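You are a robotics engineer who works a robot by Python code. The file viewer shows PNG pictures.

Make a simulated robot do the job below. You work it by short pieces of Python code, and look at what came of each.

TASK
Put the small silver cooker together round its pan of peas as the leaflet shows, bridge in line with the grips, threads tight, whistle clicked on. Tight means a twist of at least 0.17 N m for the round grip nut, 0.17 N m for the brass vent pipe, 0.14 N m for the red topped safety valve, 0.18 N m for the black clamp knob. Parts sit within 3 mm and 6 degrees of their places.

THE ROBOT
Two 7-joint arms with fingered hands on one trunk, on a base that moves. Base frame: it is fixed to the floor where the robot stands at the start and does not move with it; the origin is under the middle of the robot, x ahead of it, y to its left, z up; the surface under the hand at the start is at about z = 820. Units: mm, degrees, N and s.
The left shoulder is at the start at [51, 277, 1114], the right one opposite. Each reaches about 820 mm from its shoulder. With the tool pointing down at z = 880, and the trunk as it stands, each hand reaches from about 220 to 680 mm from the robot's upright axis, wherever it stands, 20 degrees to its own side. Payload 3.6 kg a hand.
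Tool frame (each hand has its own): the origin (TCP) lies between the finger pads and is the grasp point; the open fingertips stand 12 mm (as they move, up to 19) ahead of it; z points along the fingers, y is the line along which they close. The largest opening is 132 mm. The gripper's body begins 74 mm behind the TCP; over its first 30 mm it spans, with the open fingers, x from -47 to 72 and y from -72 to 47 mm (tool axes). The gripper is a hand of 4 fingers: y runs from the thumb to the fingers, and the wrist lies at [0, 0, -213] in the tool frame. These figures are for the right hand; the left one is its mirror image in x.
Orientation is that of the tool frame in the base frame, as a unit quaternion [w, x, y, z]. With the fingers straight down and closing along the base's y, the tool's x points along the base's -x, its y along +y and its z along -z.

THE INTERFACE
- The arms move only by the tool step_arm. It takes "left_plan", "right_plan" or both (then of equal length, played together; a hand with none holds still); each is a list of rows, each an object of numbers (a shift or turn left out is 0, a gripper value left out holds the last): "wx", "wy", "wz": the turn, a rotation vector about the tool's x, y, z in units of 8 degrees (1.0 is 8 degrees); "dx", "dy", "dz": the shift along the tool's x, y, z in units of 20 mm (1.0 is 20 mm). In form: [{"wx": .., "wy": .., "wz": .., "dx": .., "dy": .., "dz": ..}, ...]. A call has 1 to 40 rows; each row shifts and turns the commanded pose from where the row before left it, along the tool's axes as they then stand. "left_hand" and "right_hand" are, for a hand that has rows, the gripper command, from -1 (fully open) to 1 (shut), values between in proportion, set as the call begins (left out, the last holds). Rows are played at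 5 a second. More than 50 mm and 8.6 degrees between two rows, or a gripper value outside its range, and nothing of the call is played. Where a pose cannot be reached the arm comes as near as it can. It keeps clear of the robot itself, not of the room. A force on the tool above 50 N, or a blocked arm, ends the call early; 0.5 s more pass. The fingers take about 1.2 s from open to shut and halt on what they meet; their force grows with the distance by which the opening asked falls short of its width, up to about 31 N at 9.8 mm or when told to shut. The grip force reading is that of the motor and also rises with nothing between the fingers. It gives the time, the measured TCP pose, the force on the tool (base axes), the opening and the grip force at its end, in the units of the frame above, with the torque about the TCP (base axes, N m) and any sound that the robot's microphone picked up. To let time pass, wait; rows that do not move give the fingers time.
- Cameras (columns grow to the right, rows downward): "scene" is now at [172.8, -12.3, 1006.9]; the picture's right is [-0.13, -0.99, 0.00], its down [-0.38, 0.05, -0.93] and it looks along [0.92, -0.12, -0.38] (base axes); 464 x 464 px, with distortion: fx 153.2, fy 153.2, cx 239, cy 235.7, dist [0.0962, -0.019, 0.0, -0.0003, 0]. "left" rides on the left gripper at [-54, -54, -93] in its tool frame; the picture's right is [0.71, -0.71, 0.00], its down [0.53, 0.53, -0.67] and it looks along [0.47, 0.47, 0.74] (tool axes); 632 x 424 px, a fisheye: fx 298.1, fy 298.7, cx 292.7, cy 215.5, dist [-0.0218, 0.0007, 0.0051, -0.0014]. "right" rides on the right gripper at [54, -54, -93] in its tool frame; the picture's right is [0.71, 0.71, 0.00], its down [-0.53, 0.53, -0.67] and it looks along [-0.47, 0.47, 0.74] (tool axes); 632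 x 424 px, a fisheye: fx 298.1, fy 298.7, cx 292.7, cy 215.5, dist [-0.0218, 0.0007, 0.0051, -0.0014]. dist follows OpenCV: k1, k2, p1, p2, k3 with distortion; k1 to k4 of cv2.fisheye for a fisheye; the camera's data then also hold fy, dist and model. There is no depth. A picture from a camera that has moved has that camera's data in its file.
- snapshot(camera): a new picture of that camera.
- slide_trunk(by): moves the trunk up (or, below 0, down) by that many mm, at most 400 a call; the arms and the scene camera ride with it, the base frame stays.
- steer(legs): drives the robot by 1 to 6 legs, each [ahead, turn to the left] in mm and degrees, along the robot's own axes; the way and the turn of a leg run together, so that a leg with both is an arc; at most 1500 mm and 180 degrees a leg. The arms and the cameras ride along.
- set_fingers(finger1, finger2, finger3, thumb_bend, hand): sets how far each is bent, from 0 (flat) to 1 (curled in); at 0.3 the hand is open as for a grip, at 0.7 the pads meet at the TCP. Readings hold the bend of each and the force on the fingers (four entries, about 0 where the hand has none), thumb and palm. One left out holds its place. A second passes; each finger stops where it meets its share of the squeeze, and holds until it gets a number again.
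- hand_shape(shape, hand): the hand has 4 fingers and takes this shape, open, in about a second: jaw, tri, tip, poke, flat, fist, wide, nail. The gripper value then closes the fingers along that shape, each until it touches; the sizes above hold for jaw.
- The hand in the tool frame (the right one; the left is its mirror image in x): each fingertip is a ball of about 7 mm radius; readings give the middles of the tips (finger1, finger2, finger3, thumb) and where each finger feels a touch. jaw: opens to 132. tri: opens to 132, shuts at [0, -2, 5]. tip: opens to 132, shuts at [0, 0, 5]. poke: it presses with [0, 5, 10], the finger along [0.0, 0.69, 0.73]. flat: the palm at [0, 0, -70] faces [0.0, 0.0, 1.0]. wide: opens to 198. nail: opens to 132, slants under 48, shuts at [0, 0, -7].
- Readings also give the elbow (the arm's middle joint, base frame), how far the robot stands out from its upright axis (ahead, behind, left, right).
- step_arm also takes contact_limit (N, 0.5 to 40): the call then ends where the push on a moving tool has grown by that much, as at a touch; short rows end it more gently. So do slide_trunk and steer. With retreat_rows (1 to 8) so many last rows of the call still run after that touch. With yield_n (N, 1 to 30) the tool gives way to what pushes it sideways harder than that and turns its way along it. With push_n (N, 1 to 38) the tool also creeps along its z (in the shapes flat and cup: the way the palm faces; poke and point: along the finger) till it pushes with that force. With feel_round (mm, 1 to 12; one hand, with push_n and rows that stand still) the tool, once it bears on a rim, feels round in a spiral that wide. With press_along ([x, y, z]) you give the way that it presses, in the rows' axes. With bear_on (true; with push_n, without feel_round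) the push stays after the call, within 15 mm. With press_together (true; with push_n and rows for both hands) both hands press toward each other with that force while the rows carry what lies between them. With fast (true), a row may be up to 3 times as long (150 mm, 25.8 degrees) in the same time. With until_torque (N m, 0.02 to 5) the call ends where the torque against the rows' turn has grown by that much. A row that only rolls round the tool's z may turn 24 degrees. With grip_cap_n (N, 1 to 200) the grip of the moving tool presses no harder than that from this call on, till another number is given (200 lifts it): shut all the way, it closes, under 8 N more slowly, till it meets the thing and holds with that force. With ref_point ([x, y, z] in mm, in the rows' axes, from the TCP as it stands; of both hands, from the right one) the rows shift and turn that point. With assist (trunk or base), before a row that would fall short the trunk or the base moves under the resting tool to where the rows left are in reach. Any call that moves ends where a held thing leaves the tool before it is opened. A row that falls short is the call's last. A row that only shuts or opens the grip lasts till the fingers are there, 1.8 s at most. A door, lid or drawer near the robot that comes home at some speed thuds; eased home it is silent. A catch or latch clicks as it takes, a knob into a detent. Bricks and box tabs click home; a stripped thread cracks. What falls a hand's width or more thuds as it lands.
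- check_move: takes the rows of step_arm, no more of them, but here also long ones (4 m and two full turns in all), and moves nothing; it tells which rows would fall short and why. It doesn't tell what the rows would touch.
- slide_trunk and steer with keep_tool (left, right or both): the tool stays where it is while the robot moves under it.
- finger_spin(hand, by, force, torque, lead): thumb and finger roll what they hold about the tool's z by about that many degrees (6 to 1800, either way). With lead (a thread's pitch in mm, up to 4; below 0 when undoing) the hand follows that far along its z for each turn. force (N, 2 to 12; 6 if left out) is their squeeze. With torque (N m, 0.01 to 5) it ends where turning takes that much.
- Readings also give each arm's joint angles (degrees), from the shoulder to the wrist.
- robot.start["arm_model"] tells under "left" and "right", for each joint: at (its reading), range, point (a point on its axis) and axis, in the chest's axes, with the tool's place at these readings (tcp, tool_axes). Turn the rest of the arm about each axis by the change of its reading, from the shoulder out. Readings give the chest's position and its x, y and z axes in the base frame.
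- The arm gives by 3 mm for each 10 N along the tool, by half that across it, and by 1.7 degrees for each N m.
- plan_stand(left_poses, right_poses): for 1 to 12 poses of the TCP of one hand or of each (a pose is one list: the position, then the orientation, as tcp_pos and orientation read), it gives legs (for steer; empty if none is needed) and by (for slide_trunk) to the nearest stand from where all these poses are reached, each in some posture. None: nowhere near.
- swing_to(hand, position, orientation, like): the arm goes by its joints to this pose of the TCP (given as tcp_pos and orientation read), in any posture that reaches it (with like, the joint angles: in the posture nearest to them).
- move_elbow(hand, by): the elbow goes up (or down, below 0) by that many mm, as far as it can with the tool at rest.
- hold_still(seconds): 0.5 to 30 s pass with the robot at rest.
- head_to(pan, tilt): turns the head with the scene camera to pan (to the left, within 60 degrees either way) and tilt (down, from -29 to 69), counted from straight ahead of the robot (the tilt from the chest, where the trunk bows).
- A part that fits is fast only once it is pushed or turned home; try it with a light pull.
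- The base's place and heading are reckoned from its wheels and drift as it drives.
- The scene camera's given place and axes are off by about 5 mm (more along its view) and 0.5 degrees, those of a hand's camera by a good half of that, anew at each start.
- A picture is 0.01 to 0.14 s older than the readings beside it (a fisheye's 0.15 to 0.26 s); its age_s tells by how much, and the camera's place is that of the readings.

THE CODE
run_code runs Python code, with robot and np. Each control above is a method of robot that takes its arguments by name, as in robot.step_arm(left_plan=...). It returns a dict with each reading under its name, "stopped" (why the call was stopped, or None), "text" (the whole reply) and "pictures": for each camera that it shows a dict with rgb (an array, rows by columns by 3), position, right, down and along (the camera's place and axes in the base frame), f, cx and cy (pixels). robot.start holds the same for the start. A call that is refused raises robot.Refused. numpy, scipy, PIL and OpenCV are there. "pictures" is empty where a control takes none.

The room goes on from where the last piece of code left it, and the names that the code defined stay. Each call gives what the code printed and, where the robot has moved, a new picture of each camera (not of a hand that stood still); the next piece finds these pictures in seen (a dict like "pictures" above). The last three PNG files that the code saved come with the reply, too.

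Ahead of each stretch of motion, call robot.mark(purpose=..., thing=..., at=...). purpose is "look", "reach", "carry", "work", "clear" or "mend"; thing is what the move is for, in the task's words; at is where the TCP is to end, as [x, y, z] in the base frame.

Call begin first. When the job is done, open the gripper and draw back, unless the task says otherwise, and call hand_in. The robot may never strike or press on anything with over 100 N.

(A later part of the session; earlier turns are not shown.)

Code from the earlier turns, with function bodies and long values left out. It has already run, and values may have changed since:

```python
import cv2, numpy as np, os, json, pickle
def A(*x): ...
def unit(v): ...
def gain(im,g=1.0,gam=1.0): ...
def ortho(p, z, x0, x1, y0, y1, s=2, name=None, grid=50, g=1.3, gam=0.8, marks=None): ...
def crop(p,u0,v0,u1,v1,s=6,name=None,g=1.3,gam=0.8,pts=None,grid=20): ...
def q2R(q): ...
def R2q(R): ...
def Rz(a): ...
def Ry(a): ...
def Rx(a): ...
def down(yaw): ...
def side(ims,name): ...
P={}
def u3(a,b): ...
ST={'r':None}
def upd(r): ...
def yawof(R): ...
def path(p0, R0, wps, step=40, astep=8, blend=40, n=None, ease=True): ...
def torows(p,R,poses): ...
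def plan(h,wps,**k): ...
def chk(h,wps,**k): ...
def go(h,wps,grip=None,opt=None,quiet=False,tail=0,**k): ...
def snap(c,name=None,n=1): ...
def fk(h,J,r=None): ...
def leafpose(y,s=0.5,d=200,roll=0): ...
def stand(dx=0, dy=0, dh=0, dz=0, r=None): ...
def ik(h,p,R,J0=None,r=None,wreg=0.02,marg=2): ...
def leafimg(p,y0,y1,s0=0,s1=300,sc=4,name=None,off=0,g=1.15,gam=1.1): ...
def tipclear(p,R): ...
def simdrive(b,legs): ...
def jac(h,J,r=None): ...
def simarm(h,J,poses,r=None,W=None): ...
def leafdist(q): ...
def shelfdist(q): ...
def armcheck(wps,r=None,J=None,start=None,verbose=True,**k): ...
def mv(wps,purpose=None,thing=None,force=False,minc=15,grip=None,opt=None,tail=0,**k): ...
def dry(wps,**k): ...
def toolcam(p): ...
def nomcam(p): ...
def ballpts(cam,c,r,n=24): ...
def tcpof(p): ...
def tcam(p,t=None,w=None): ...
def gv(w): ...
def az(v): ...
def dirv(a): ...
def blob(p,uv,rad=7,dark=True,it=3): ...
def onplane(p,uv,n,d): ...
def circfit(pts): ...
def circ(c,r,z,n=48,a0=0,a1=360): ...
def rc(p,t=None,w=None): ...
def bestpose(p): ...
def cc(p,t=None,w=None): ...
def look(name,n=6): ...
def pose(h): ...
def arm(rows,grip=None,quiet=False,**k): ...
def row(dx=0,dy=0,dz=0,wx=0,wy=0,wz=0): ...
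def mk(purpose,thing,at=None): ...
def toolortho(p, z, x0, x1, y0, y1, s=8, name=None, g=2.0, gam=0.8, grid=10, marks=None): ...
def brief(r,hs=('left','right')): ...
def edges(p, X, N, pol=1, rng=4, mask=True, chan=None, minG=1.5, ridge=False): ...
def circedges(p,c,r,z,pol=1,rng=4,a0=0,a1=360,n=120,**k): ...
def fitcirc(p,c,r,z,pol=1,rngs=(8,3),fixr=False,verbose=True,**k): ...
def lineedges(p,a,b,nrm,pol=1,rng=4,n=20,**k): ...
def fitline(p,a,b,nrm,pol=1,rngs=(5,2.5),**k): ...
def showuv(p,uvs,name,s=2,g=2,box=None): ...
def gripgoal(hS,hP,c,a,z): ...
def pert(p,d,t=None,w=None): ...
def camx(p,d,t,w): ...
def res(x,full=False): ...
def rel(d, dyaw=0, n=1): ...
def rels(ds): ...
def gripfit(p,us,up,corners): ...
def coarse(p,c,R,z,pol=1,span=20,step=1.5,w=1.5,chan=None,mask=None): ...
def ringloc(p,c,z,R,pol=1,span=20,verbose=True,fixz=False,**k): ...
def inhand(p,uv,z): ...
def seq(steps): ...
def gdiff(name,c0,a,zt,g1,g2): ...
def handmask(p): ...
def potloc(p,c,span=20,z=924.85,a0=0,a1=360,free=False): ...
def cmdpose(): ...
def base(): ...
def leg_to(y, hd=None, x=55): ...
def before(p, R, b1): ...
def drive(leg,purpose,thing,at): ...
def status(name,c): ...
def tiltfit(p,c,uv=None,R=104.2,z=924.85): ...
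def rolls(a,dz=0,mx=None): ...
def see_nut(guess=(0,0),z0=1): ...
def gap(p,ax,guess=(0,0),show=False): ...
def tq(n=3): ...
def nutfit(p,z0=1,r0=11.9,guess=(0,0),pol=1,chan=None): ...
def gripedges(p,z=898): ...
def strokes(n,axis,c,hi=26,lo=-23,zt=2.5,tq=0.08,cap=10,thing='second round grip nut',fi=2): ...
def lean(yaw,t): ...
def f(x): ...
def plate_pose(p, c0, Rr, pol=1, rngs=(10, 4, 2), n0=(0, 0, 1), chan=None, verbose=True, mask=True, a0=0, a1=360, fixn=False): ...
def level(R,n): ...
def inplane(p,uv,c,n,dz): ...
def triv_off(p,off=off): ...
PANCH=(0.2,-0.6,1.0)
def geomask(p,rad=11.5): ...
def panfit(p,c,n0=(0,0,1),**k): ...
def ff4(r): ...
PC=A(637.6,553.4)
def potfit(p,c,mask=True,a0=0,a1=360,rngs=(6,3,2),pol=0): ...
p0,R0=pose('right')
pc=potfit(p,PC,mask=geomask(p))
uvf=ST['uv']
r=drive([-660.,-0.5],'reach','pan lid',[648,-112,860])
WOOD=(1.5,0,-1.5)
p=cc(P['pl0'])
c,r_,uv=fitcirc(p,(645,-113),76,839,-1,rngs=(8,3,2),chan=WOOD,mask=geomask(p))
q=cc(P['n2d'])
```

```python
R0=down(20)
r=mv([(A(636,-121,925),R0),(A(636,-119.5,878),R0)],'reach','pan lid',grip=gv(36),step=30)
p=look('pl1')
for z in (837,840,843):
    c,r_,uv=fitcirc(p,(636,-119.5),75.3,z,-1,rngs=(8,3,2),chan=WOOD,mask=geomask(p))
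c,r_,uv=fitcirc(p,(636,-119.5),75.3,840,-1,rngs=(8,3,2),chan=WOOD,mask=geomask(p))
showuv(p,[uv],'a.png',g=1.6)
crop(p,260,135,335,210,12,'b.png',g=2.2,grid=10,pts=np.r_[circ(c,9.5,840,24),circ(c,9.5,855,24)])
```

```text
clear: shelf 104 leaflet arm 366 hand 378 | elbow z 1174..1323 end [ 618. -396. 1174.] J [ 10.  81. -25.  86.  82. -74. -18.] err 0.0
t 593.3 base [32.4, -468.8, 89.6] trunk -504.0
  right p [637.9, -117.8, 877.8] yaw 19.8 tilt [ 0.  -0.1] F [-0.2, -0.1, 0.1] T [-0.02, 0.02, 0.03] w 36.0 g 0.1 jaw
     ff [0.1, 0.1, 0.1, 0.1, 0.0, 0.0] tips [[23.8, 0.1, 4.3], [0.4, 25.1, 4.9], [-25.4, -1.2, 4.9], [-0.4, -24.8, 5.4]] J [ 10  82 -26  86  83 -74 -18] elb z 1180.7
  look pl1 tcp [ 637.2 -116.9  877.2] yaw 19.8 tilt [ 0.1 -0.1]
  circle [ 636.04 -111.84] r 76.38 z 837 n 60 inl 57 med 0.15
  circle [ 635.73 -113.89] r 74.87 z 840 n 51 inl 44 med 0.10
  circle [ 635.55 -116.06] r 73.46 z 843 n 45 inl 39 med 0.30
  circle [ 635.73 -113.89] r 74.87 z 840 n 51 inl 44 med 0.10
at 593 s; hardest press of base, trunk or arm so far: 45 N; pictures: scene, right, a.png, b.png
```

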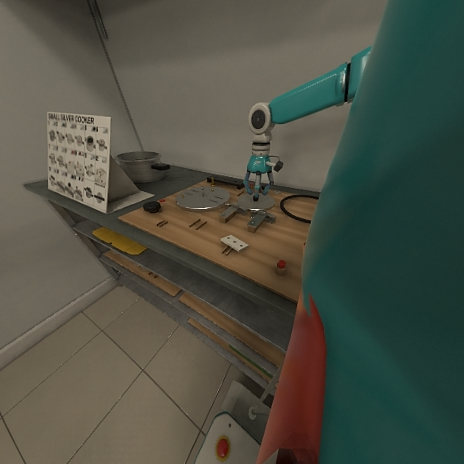

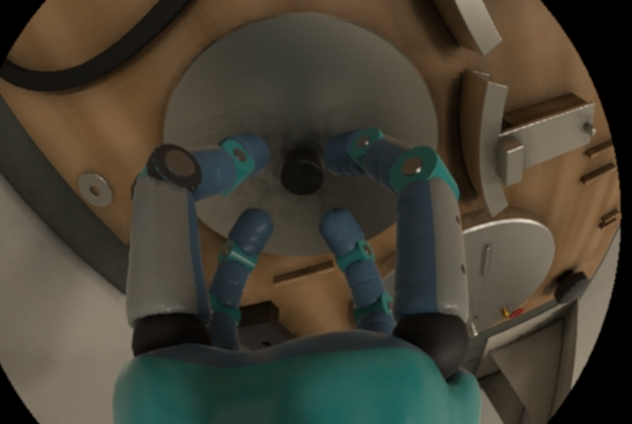

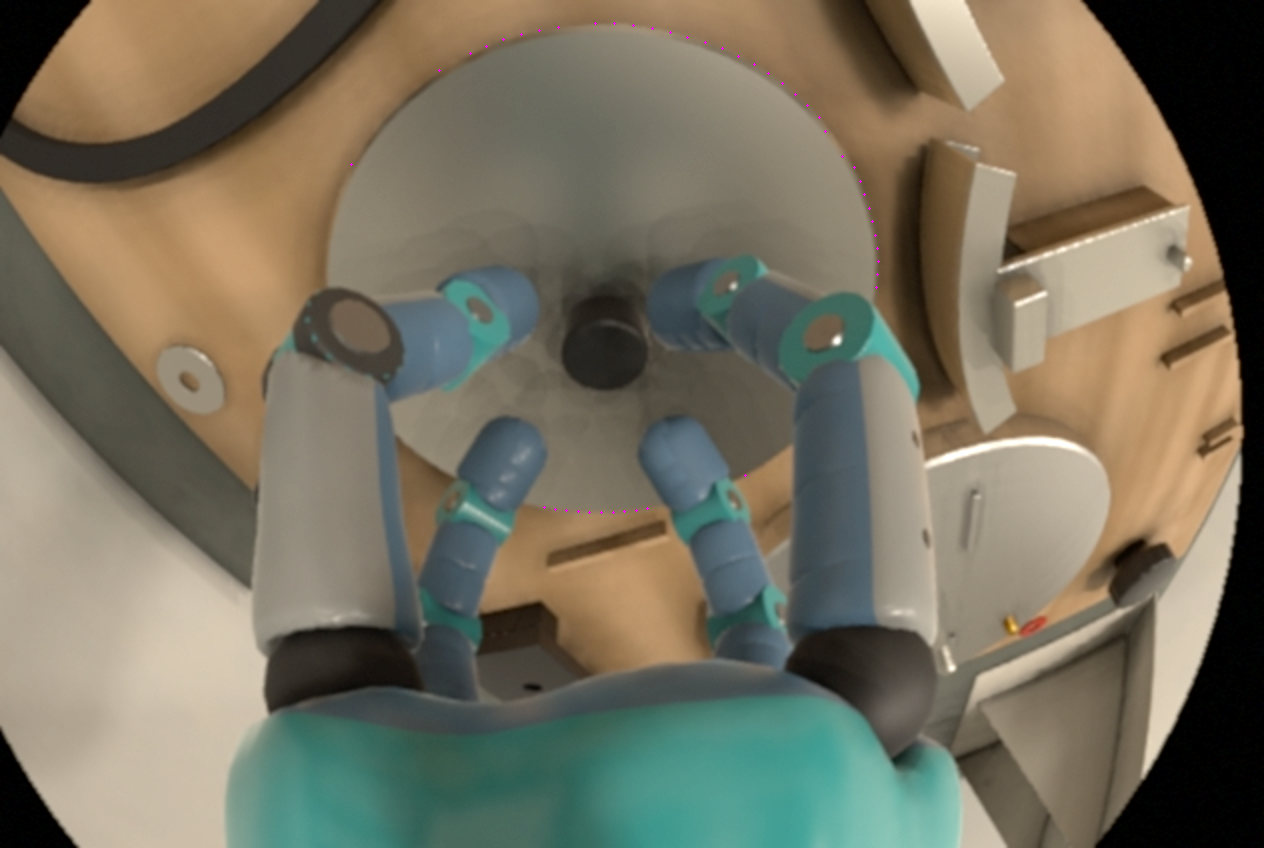

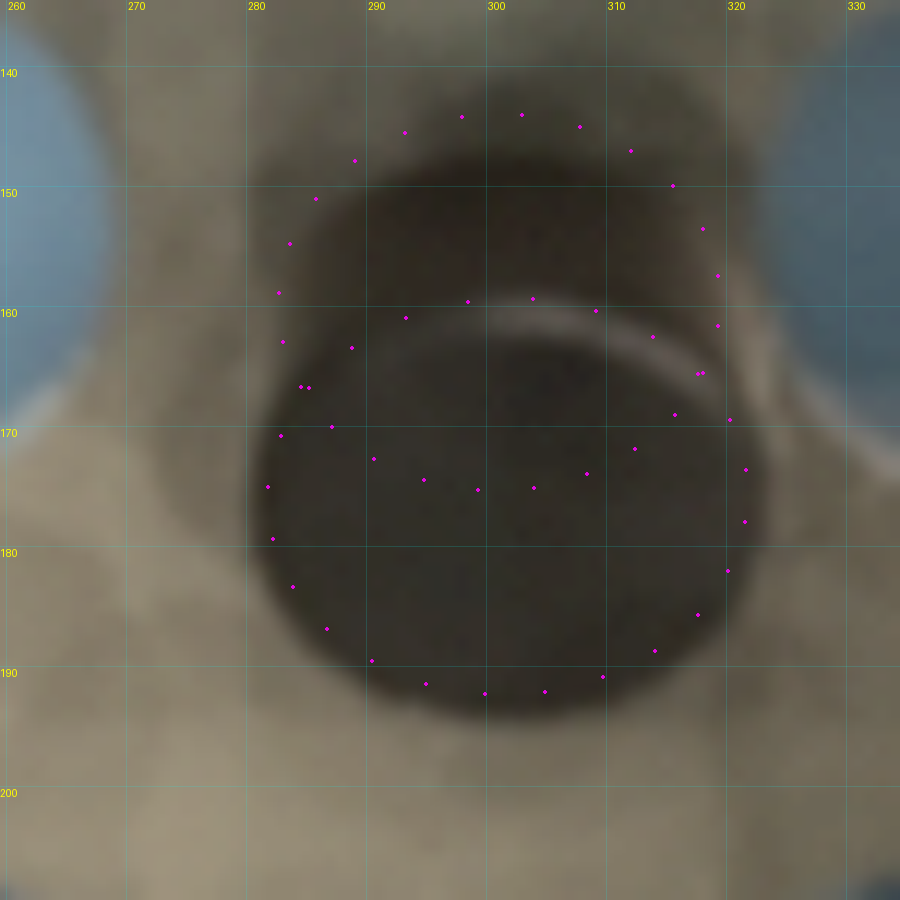

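```python
p0,R0=pose('right')
mk('reach','pan lid',A(635.8,-113.5,853.5))
r=arm(seq([(-1.1,2.9,-10),(0,0,-8),(0,0,-3.5),(0,0,-2)]),contact_limit=3)
p=look('pl2')
def knobfit(p,c,z,r=10.1,a0=0,a1=360,rngs=(7,3,2)):
    cf,r_,uv=fitcirc(p,c,r,z,-1,rngs=rngs,mask=False,a0=a0,a1=a1,n=60); return cf,r_,uv
azc=225+20
ck,rk,uvk=knobfit(cc(P['pl1']),(635.8,-113.3),855,a0=azc+80,a1=azc+280)
ck,rk,uvk=knobfit(p,(635.8,-113.3),855,a0=azc+80,a1=azc+280)
c,r_,uv=fitcirc(p,(635.8,-113.3),75.3,839,-1,rngs=(8,3,2),chan=WOOD,mask=geomask(p))
print('in tool',p['tR'].T@(A(c[0],c[1],839)-p['tp']))
showuv(p,[uv,uvk],'a.png',g=1.6)
```

```text
t 595.4 base [32.4, -468.8, 89.6] trunk -504.0
  right p [636.4, -115.8, 853.5] yaw 19.8 tilt [ 0.1 -0.1] F [0.4, -1.0, 0.4] T [-0.02, -0.01, -0.02] w 36.0 g 0.1 jaw
     ff [0.1, 0.1, 0.1, 0.0, 0.0, 0.0] tips [[23.8, 0.1, 4.3], [0.4, 25.1, 4.9], [-25.4, -1.2, 4.9], [-0.4, -24.8, 5.4]] J [ 11  79 -27  84  80 -72 -18] elb z 1160.6
  look pl2 tcp [ 635.9 -115.5  852.9] yaw 19.9 tilt [ 0.2 -0.1]
  circle [ 636.03 -113.2 ] r 10.26 z 855 n 60 inl 60 med 0.04
  circle [ 637.18 -114.01] r 10.33 z 855 n 60 inl 60 med 0.08
  circle [ 636.87 -113.69] r 75.03 z 839 n 59 inl 57 med 0.19
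in tool [-1.48  1.45 13.89]
at 595 s; hardest press of base, trunk or arm so far: 45 N; pictures: scene, right, a.png
```

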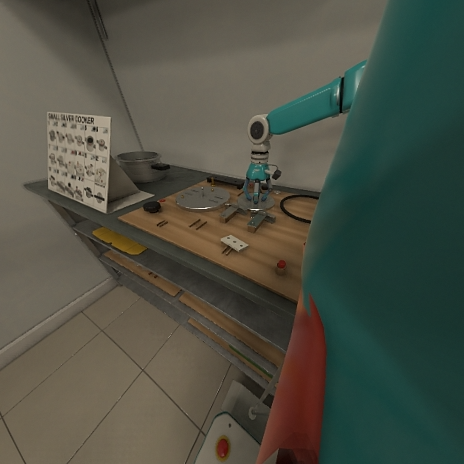

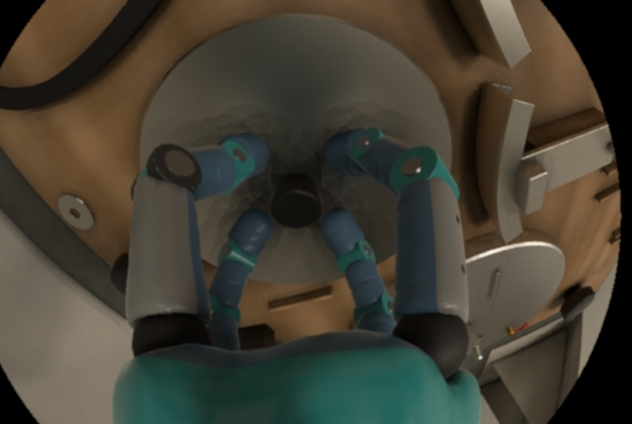

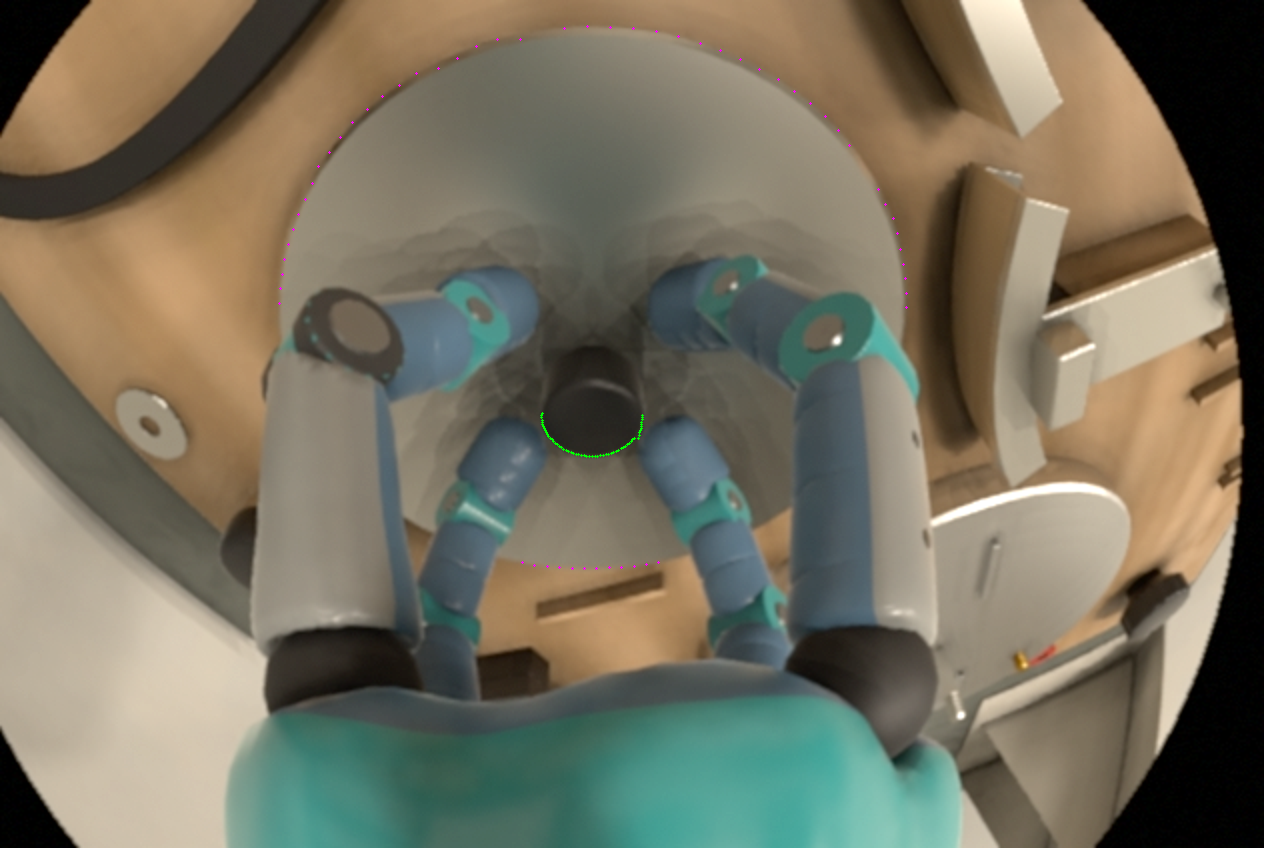

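```python
mk('work','pan lid')
r=arm(seq([(0.6,1.0,-0.3)])+[row(),row()],grip=1,grip_cap_n=12)
p=look('pl3',n=3)
if ff4(r).min()>1.5:
    mk('carry','pan lid',pose('right')[0]+A(0,0,20))
    r=arm(seq([(0,0,4),(0,0,8),(0,0,8),(0,0,0),(0,0,0),(0,0,0)]))
    p=look('pl4',n=4)
for k in ('pl2','pl3','pl4'):
    if k in P:
        q=cc(P[k]); c,n=plate_pose(q,q['tp']+A(0,0,-13.5),75.2,pol=-1,chan=WOOD,mask=geomask(q),rngs=(8,3,2))
showuv(p,[ST['uv']],'a.png',g=1.6)
```

```text
t 596.5 base [32.4, -468.8, 89.6] trunk -504.0
  right p [636.8, -115.6, 854.0] yaw 19.8 tilt [ 0.  -0.1] F [0.3, -0.9, 0.5] T [-0.03, 0.01, 0.02] w 14.0 g 6.7 jaw
     ff [1.6, 0.4, 0.7, 0.1, 1.4, 0.0] tips [[13.8, 0.3, 6.0], [0.2, 19.7, 6.0], [-17.4, -1.1, 6.0], [-0.6, -13.0, 6.4]] J [ 11  78 -27  84  80 -72 -18] elb z 1160.6
  >> left_mean force: [-0.01, 0.07, 0.0]
  >> right_mean force: [0.12, -0.12, 0.87]
  >> right_touch: [[8.5, 1.5, 7.0], [-0.9, 13.7, 5.0], [-12.3, 0.3, 6.2], [-1.0, -8.2, 5.5]]
  look pl3 tcp [ 636.  -115.3  853.3] yaw 19.9 tilt [ 0.1 -0.1]
  disc centre [ 636.66 -113.42  838.12] tilt [-0.4 -0.4] n 70 med 0.12 | in tool [-1.37  1.78 14.77]
  disc centre [ 634.98 -113.69  839.54] tilt [-1.   0.9] n 79 med 0.16 | in tool [ 0.42  1.9  13.73]
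at 596 s; hardest press of base, trunk or arm so far: 45 N; pictures: scene, right, a.png
```

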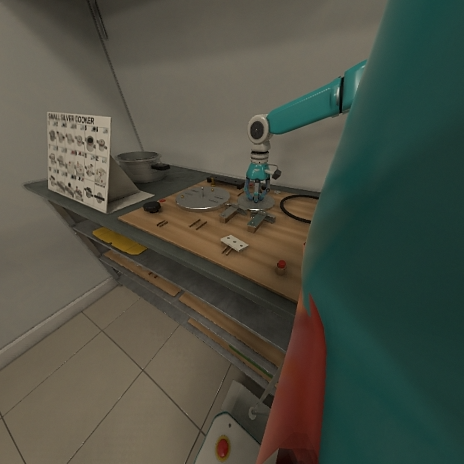

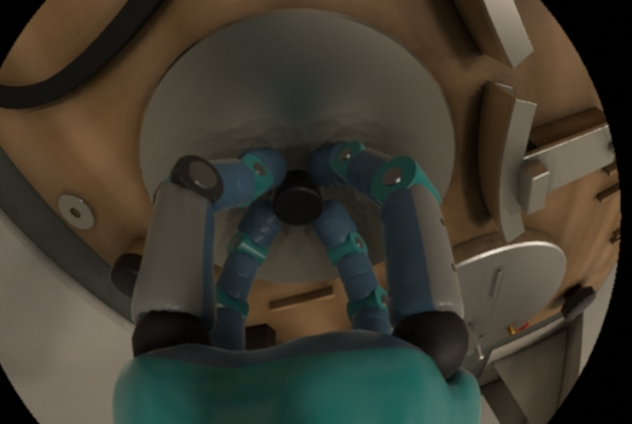

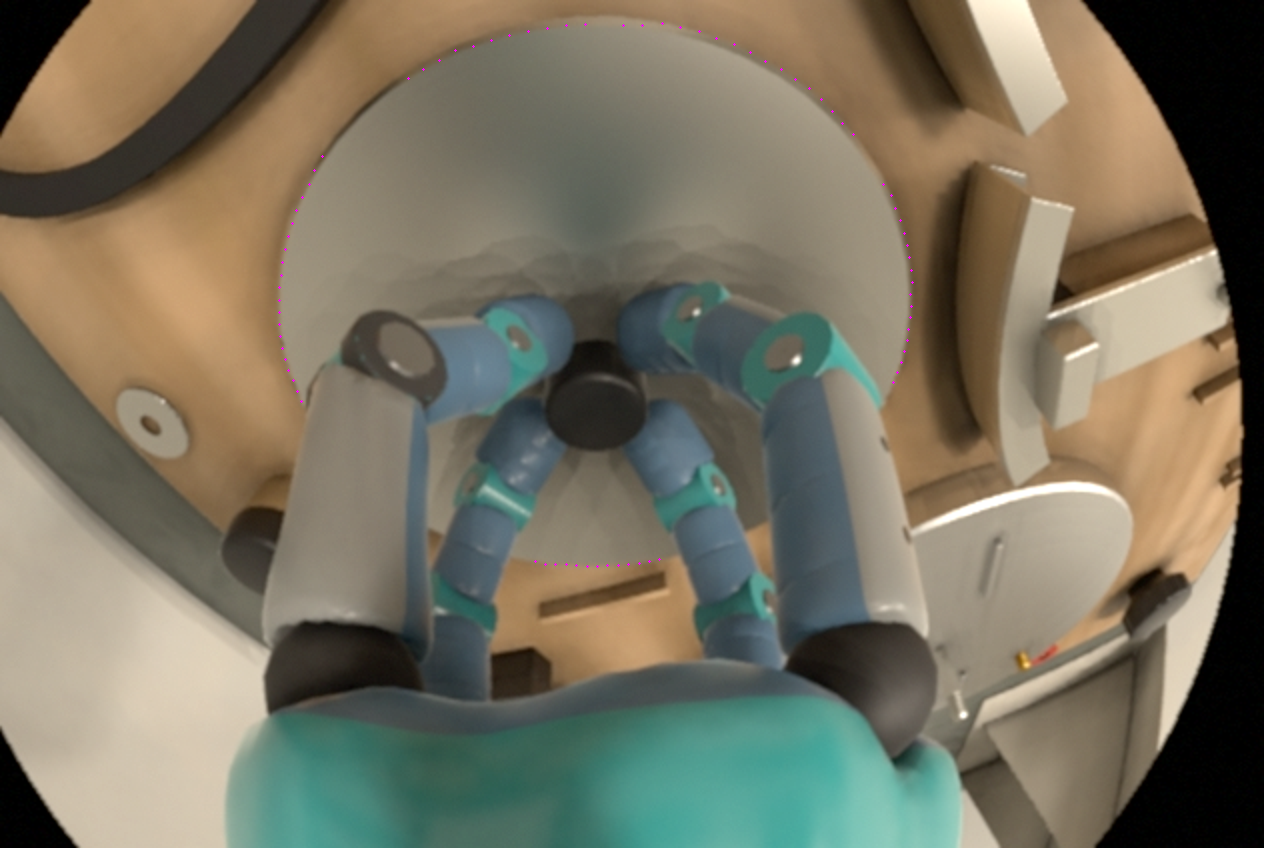

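```python
def settle(minf=2.0,n=4,dt=0.5,idx=(0,1,2,3)):
    r=ST['r']
    for i in range(n):
        if ff4(r)[list(idx)].min()>=minf and i>0: break
        r=upd(robot.hold_still(seconds=dt))
    print('  t',r['time_s'],'ff',ff4(r),'w',r['right_width'],'g',r['right_grip_force'],'F',r.get('right_mean force'),'tips',r['right_fingertips'])
    return r
r=settle()
if ff4(r).min()>1.5:
    mk('carry','pan lid',pose('right')[0]+A(0,0,20))
    r=arm(seq([(0,0,4),(0,0,8),(0,0,8),(0,0,0),(0,0,0),(0,0,0)]))
    p=look('pl4',n=4); c,n=plate_pose(p,p['tp']+A(0,0,-13.5),75.2,pol=-1,chan=WOOD,mask=geomask(p),rngs=(8,3,2))
    showuv(p,[ST['uv']],'a.png',g=1.6)
```

```text
t 597.0 ff [7.1 8.5 8.4 6.6] w 16.1 g 8.3 F [-0.1, 0.14, 0.11] tips [[12.4, -0.3, 4.4], [-0.4, 16.2, 4.6], [-15.5, -0.1, 5.5], [0.7, -12.2, 5.2]]
t 598.7 base [32.4, -468.8, 89.6] trunk -504.0
  right p [636.5, -116.0, 871.9] yaw 19.8 tilt [ 0.  -0.1] F [0.2, -0.5, -1.0] T [-0.04, -0.03, 0.0] w 16.5 g 12.1 jaw
     ff [10.2, 11.6, 11.6, 0.0, 9.4, 0.1] tips [[12.4, -0.3, 4.4], [-0.4, 16.2, 4.6], [-15.5, -0.1, 5.5], [0.7, -12.4, 4.1]] J [ 11  81 -26  86  82 -74 -17] elb z 1173.9
  >> left_mean force: [-0.05, -0.13, 0.28]
  >> right_mean force: [-0.02, -0.2, -1.11]
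  >> right_touch: [[8.9, 0.2, 4.5], [-0.2, 13.8, 4.4], [-11.7, 1.0, 5.0], [-0.7, -8.5, 4.9]]
  look pl4 tcp [ 635.9 -115.5  872.6] yaw 19.9 tilt [ 0.2 -0.1]
  disc centre [ 635.59 -114.96  859.28] tilt [0.6 1.4] n 74 med 0.09 | in tool [ 0.1   0.67 13.3 ]
at 599 s; hardest press of base, trunk or arm so far: 45 N; pictures: scene, right, a.png
```

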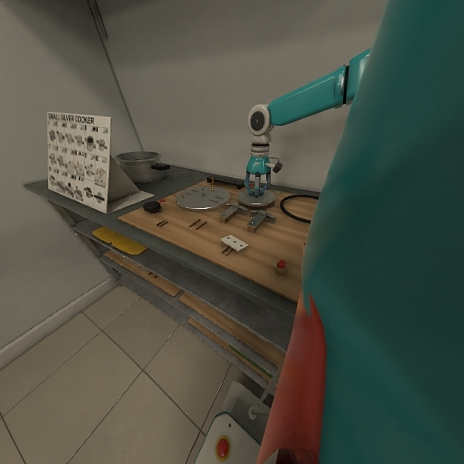

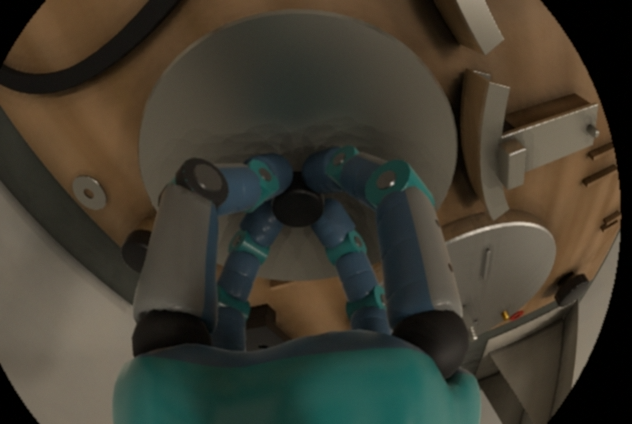

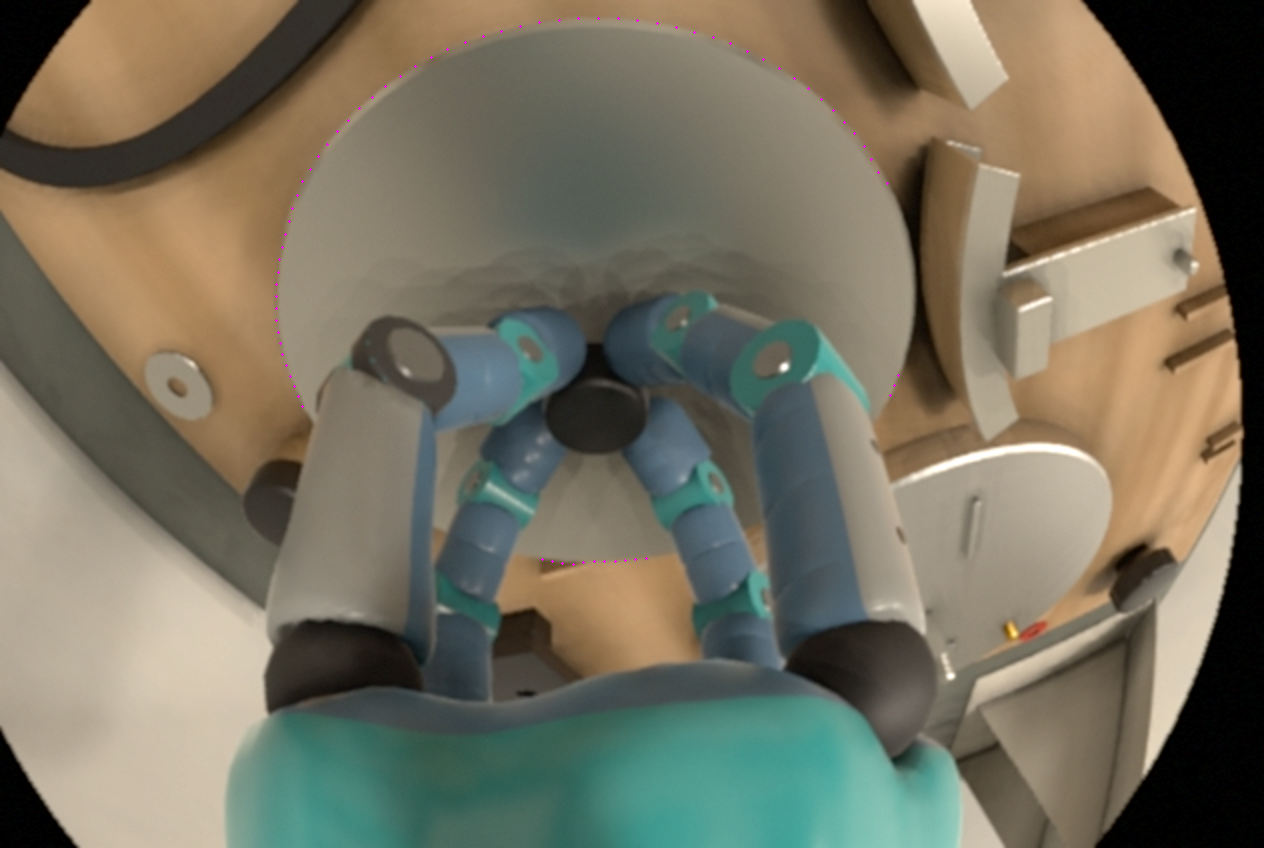

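```python
p0,R0=pose('right')
leg,b1=leg_to(180,x=38); print(leg,b1)
pb,Rb=before(A(640,510,980),down(20),b1); print(pb,yawof(Rb))
r=mv([(p0+A(0,0,50),None),(pb,Rb)],'carry','pan lid',step=25,blend=40)
if not r['stopped'] and ff4(r).min()>4:
    r=drive(leg,'carry','pan lid',[640,510,980])
    p=look('pl5',n=4)
crop(p,0,0,632,424,2,'a.png',g=1.8,grid=0)
```

```text
[648.8, -0.1890517809223411] [ 38.   179.98  89.41]
[ 633.31 -136.79  980.  ] 20.18905178092234
clear: shelf 164 leaflet arm 362 hand 372 | elbow z 1178..1263 end [ 624. -417. 1264.] J [  2.  98. -15.  96.  97. -75. -16.] err 0.0
t 600.4 base [32.4, -468.8, 89.6] trunk -504.0
  right p [637.6, -137.8, 981.3] yaw 20.4 tilt [-0.1 -0.2] F [0.0, -0.2, -0.5] T [-0.01, 0.0, -0.01] w 16.5 g 12.4 jaw
     ff [10.6, 12.3, 12.8, 0.1, 9.6, 0.0] tips [[12.4, -0.3, 4.4], [-0.4, 16.2, 4.6], [-15.5, -0.1, 5.5], [0.7, -12.4, 4.1]] J [  1  98 -15  95  97 -76 -17] elb z 1265.7
  >> right_touch: [[8.5, 0.0, 5.0], [0.0, 12.8, 5.2], [-12.3, 1.1, 4.6], [-0.8, -7.5, 5.0]]
t 604.6 base [35.4, 176.0, 90.2] trunk -504.0
  right p [634.5, 509.5, 980.6] yaw 20.6 tilt [-0.1 -0.4] F [0.3, -1.0, -0.5] T [-0.02, -0.01, 0.01] w 16.4 g 12.4 jaw
     ff [10.1, 11.8, 12.7, 0.0, 8.4, 0.0] tips [[12.4, -0.3, 4.4], [-0.4, 16.2, 4.6], [-15.5, -0.1, 5.5], [-0.6, -11.4, 4.7]] J [  1  98 -15  95  97 -76 -17] elb z 1260.9
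  >> right_touch: [[9.5, 0.2, 4.9], [0.1, 13.0, 4.6], [-12.1, 1.7, 4.8], [-1.0, -8.4, 5.1]]
  look pl5 tcp [634.1 509.2 980.4] yaw 20.7 tilt [-0.1 -0.3]
at 605 s; hardest press of base, trunk or arm so far: 45 N; pictures: scene, right, left, a.png
```

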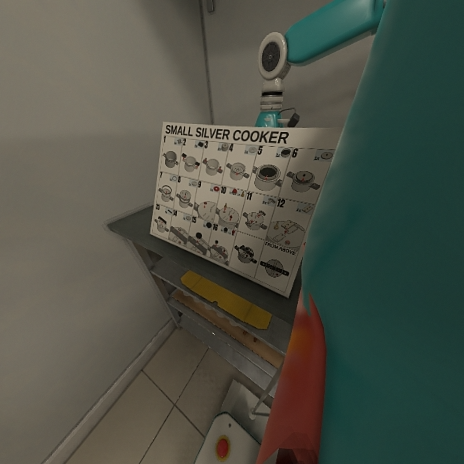

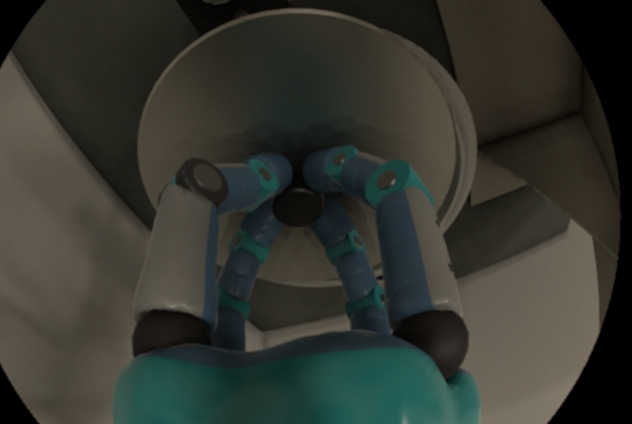

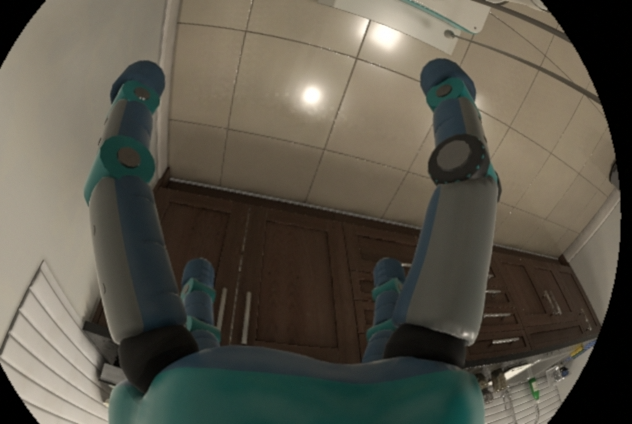

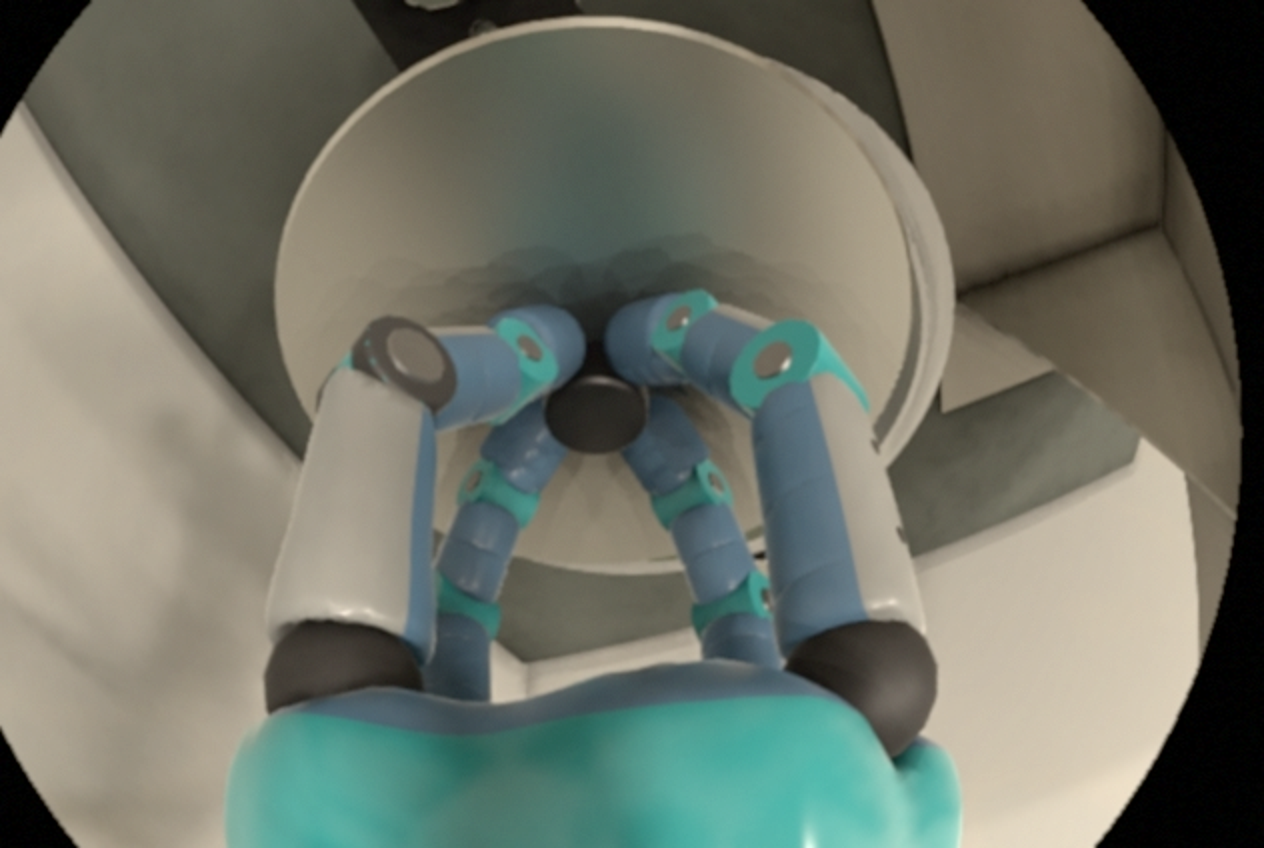

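```python
p=cc(P['pl5']); gm=geomask(p)
cf,r_,uv=fitcirc(p,(635,550),104.2,924.85,1,rngs=(12,5,2),fixr=True,a0=60,a1=215,mask=gm,n=90)
c,n=plate_pose(p,p['tp']+A(0,0,-13.5),75.2,pol=1,mask=gm,rngs=(5,3,2),a0=215,a1=380); uvl=ST['uv']
showuv(p,[uv,uvl],'a.png',g=1.8)
PC=cf
q=cc(P['pl4']); c4,n4=plate_pose(q,q['tp']+A(0,0,-13.5),75.2,pol=-1,chan=WOOD,mask=geomask(q),rngs=(8,3,2)); print(q['tR'].T@n4*57.3)
print('knob'); 
for k in ('pl3','pl4','pl5'):
    q=cc(P[k]); ck,rk,uvk=knobfit(q,q['tp'][:2],q['tp'][2]+2.5,a0=azc+120,a1=azc+240); print(q['tR'].T@(A(ck[0],ck[1],q['tp'][2]+2.5)-q['tp']))
```

```text
circle [629.59 550.44] r 104.20 z 924.85 n 49 inl 49 med 0.06
  disc centre [633.71 509.43 968.31] tilt [1.4 0.8] n 108 med 0.03 | in tool [ 0.19  0.41 12.13]
  disc centre [ 635.59 -114.96  859.28] tilt [0.6 1.4] n 74 med 0.09 | in tool [ 0.1   0.67 13.3 ]
[ -1.18   1.01 -57.28]
knob
  circle [ 635.92 -115.02] r 10.19 z 855.7695653763191 n 60 inl 60 med 0.03
[-0.03  0.29 -2.5 ]
  circle [ 635.98 -114.66] r 10.55 z 875.0765295650517 n 60 inl 60 med 0.02
[-0.42  0.79 -2.5 ]
  circle [634.35 510.14] r 10.24 z 982.9399766489014 n 60 inl 60 med 0.05
[-0.6   0.79 -2.51]
at 605 s; hardest press of base, trunk or arm so far: 45 N; pictures: a.png
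```

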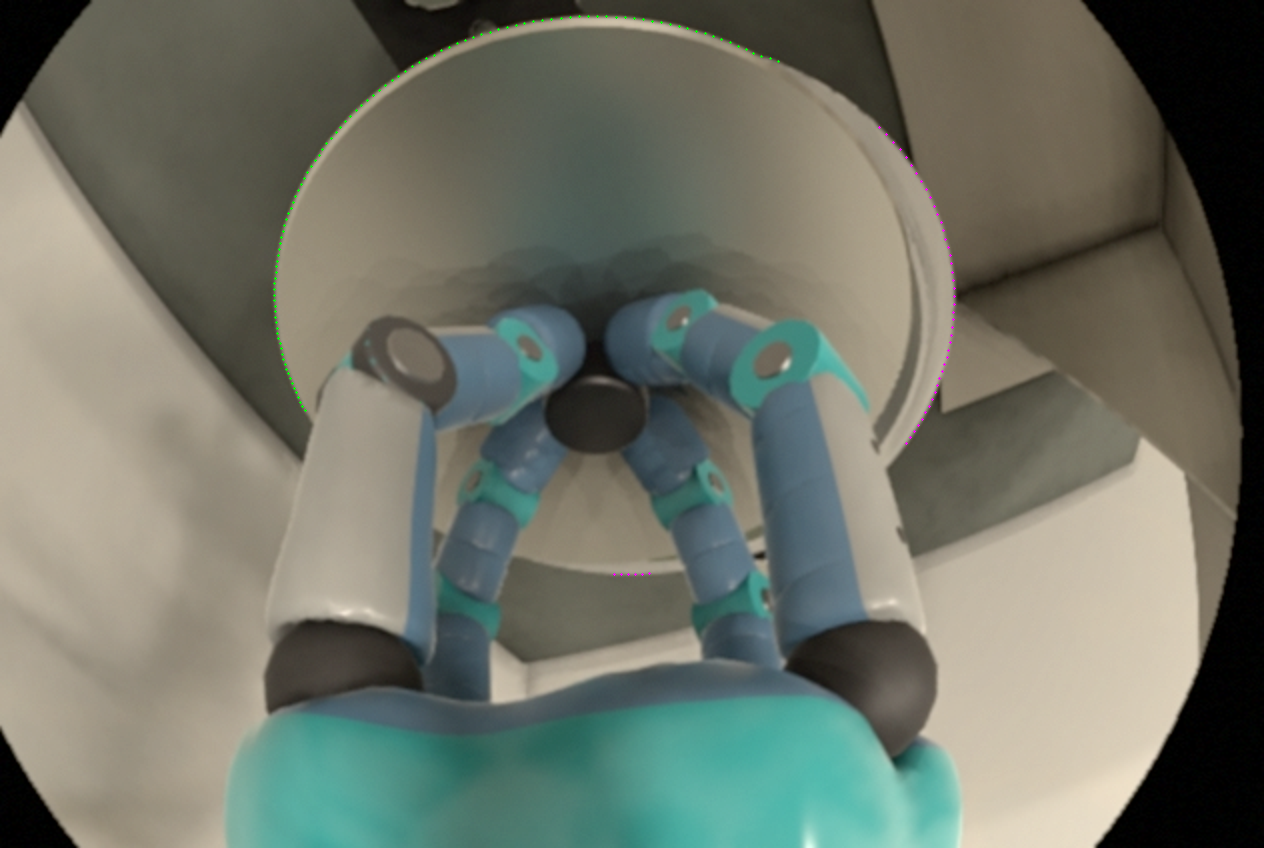

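```python
p0,R0=pose('right'); offl=A(0.1,0.6,13.0)
R1=level(R0,unit([0.7/57.3,0.7/57.3,1]))
t=A(PC[0]-.7,PC[1]-.3,904)-R1@offl; print(t)
r=mv([(A(t[0],t[1],962),R1),(t,R1)],'carry','pan lid',step=18,blend=12,opt=dict(contact_limit=3))
p=look('pl6',n=6); gm=geomask(p); pc=potfit(p,PC,mask=gm,pol=1); uvf=ST['uv']
cn,rn,uvn=fitcirc(p,PC,89.3,pc[2]+4.7,0,rngs=(4,2),mask=gm,minG=.8)
c,n=plate_pose(p,p['tp']+p['tR']@offl,75.2,pol=0,mask=gm,rngs=(3,2))
print('lid-pot',c-pc,(p['tp']+p['tR']@offl-pc))
showuv(p,[uvf,uvn,ST['uv']],'a.png',g=2.2)
```

```text
[629.07 549.52 917.  ]
clear: shelf 180 leaflet arm 57 hand 65 | elbow z 1185..1247 end [ 618.  264. 1186.] J [ 15.  82. -24.  87.  83. -79. -16.] err 0.0
t 608.6 base [35.4, 175.9, 90.2] trunk -504.0
  right p [630.3, 549.7, 916.4] yaw 20.6 tilt [0.4 0.4] F [-0.1, 0.1, -2.0] T [-0.02, 0.0, -0.01] w 16.5 g 12.3 jaw
     ff [8.9, 12.3, 12.3, 0.0, 9.0, 0.0] tips [[12.4, -0.3, 4.4], [-0.4, 16.2, 4.6], [-15.5, -0.1, 5.5], [-0.6, -11.4, 4.7]] J [ 14  83 -24  87  83 -79 -17] elb z 1191.1
  >> right_touch: [[9.4, 0.2, 4.6], [0.4, 12.9, 5.7], [-11.7, 1.1, 5.1], [0.3, -8.1, 5.1]]
  look pl6 tcp [630.5 549.7 916.1] yaw 20.7 tilt [0.4 0.5]
  pot centre [630.28 550.98] z 923.3 (at 924.85: [629.74 549.66] r 102.3) n 80 rms 0.09
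  circle [630.01 550.27] r 88.53 z 927.9791918199064 n 63 inl 63 med 0.07
  disc centre [630.25 550.27 902.17] tilt [ 0.  -0.6] n 73 med 0.17 | in tool [ 0.22  0.53 13.9 ]
lid-pot [ -0.03  -0.72 -21.11] [  0.05  -0.62 -20.21]
at 609 s; hardest press of base, trunk or arm so far: 45 N; pictures: scene, right, a.png
```

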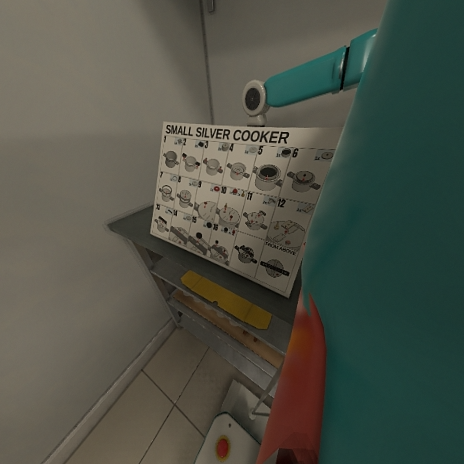

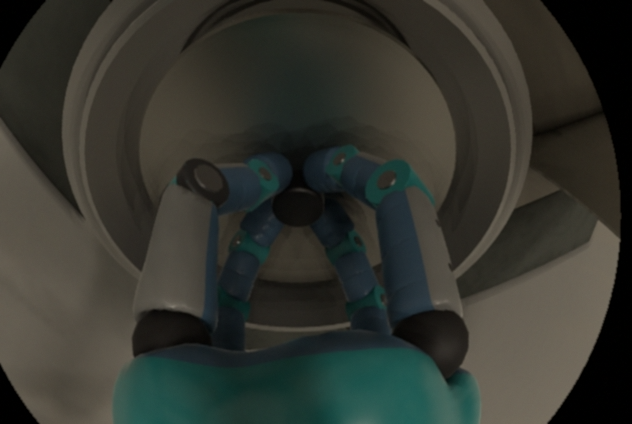

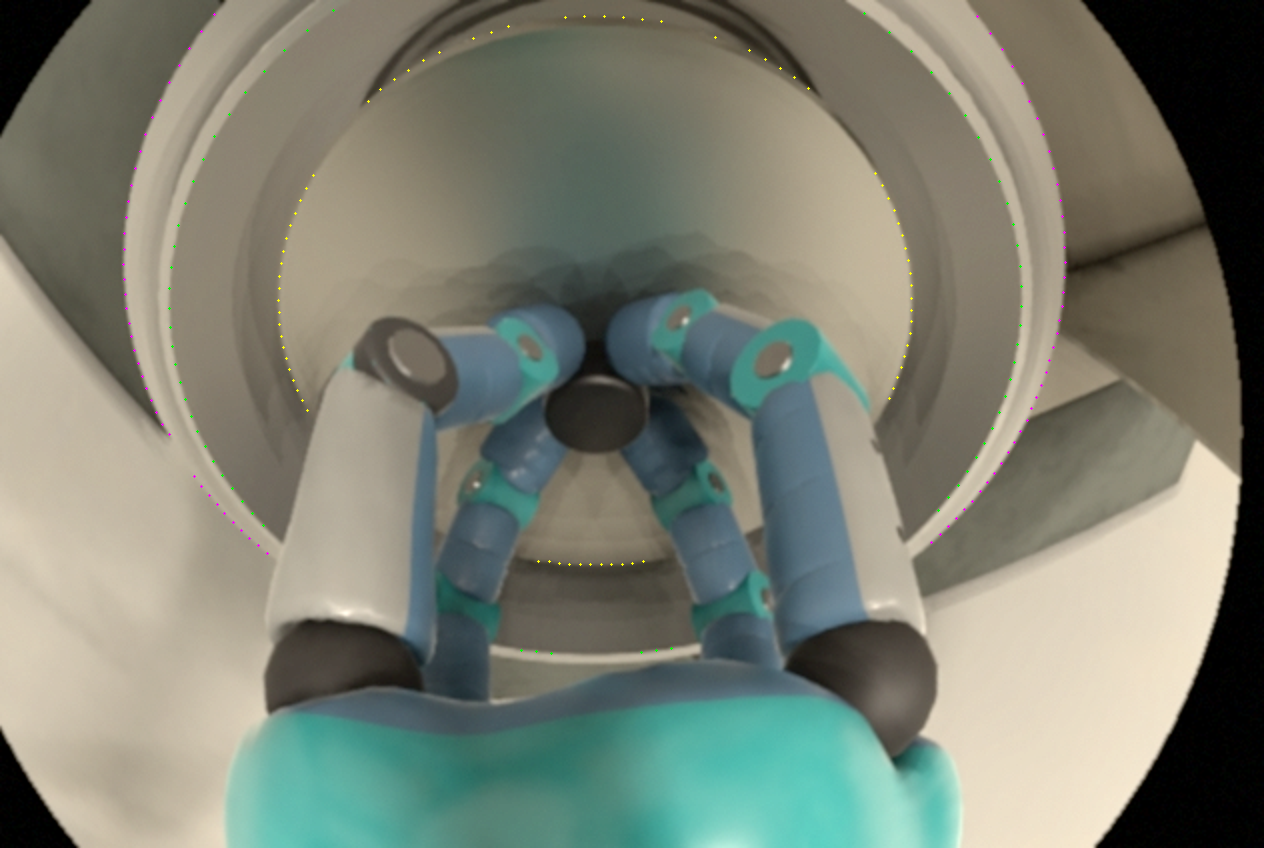

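```python
mk('carry','pan lid',pose('right')[0]+A(0,0,-13))
r=arm(seq([(-0.3,0.2,-2)]+[(0,0,-1.5)]*11),contact_limit=2.5)
r=upd(robot.hold_still(seconds=0.5)); print(r['right_mean force'],r['right_torque'])
p=look('pl7',n=6); gm=geomask(p); pc=potfit(p,PC,mask=gm,pol=1); uvf=ST['uv']
c,n=plate_pose(p,p['tp']+p['tR']@offl,75.2,pol=0,mask=gm,rngs=(3,2))
print('lid-pot',c-pc,(p['tp']+p['tR']@offl-pc))
showuv(p,[uvf,ST['uv']],'a.png',g=2.2)
```

```text
t 611.4 base [35.4, 175.9, 90.3] trunk -504.0
  right p [629.7, 549.5, 903.5] yaw 20.6 tilt [0.4 0.4] F [-0.3, 1.4, 2.2] T [0.0, -0.03, -0.01] w 17.0 g 12.2 jaw
     ff [9.1, 12.9, 12.5, 0.0, 8.2, 0.0] tips [[12.4, -0.3, 4.4], [-0.4, 16.2, 4.6], [-15.5, -0.1, 5.5], [-0.2, -12.2, 3.9]] J [ 14  81 -24  86  82 -78 -17] elb z 1179.5
  >> right_touch: [[8.9, 0.3, 5.2], [-0.1, 13.6, 5.4], [-11.7, 1.4, 4.8], [-1.2, -9.2, 4.7]]
  >> stopped in row 11 (right hand): the force on the tool changed by as much as was asked; the commanded pose now lies on the row's line, as far along as the tool got
[-0.64, 0.33, 1.78] [-0.02, -0.03, -0.01]
  look pl7 tcp [628.5 549.3 902.8] yaw 20.7 tilt [0.4 0.5]
  pot centre [629.76 550.73] z 924.6 (at 924.85: [629.66 550.49] r 103.9) n 72 rms 0.10
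  disc centre [628.95 551.23 889.55] tilt [-0.   0.6] n 73 med 0.07 | in tool [-0.94  1.6  13.25]
lid-pot [ -0.81   0.5  -35.06] [ -1.44  -0.8  -34.83]
at 612 s; hardest press of base, trunk or arm so far: 45 N; pictures: scene, right, a.png
```

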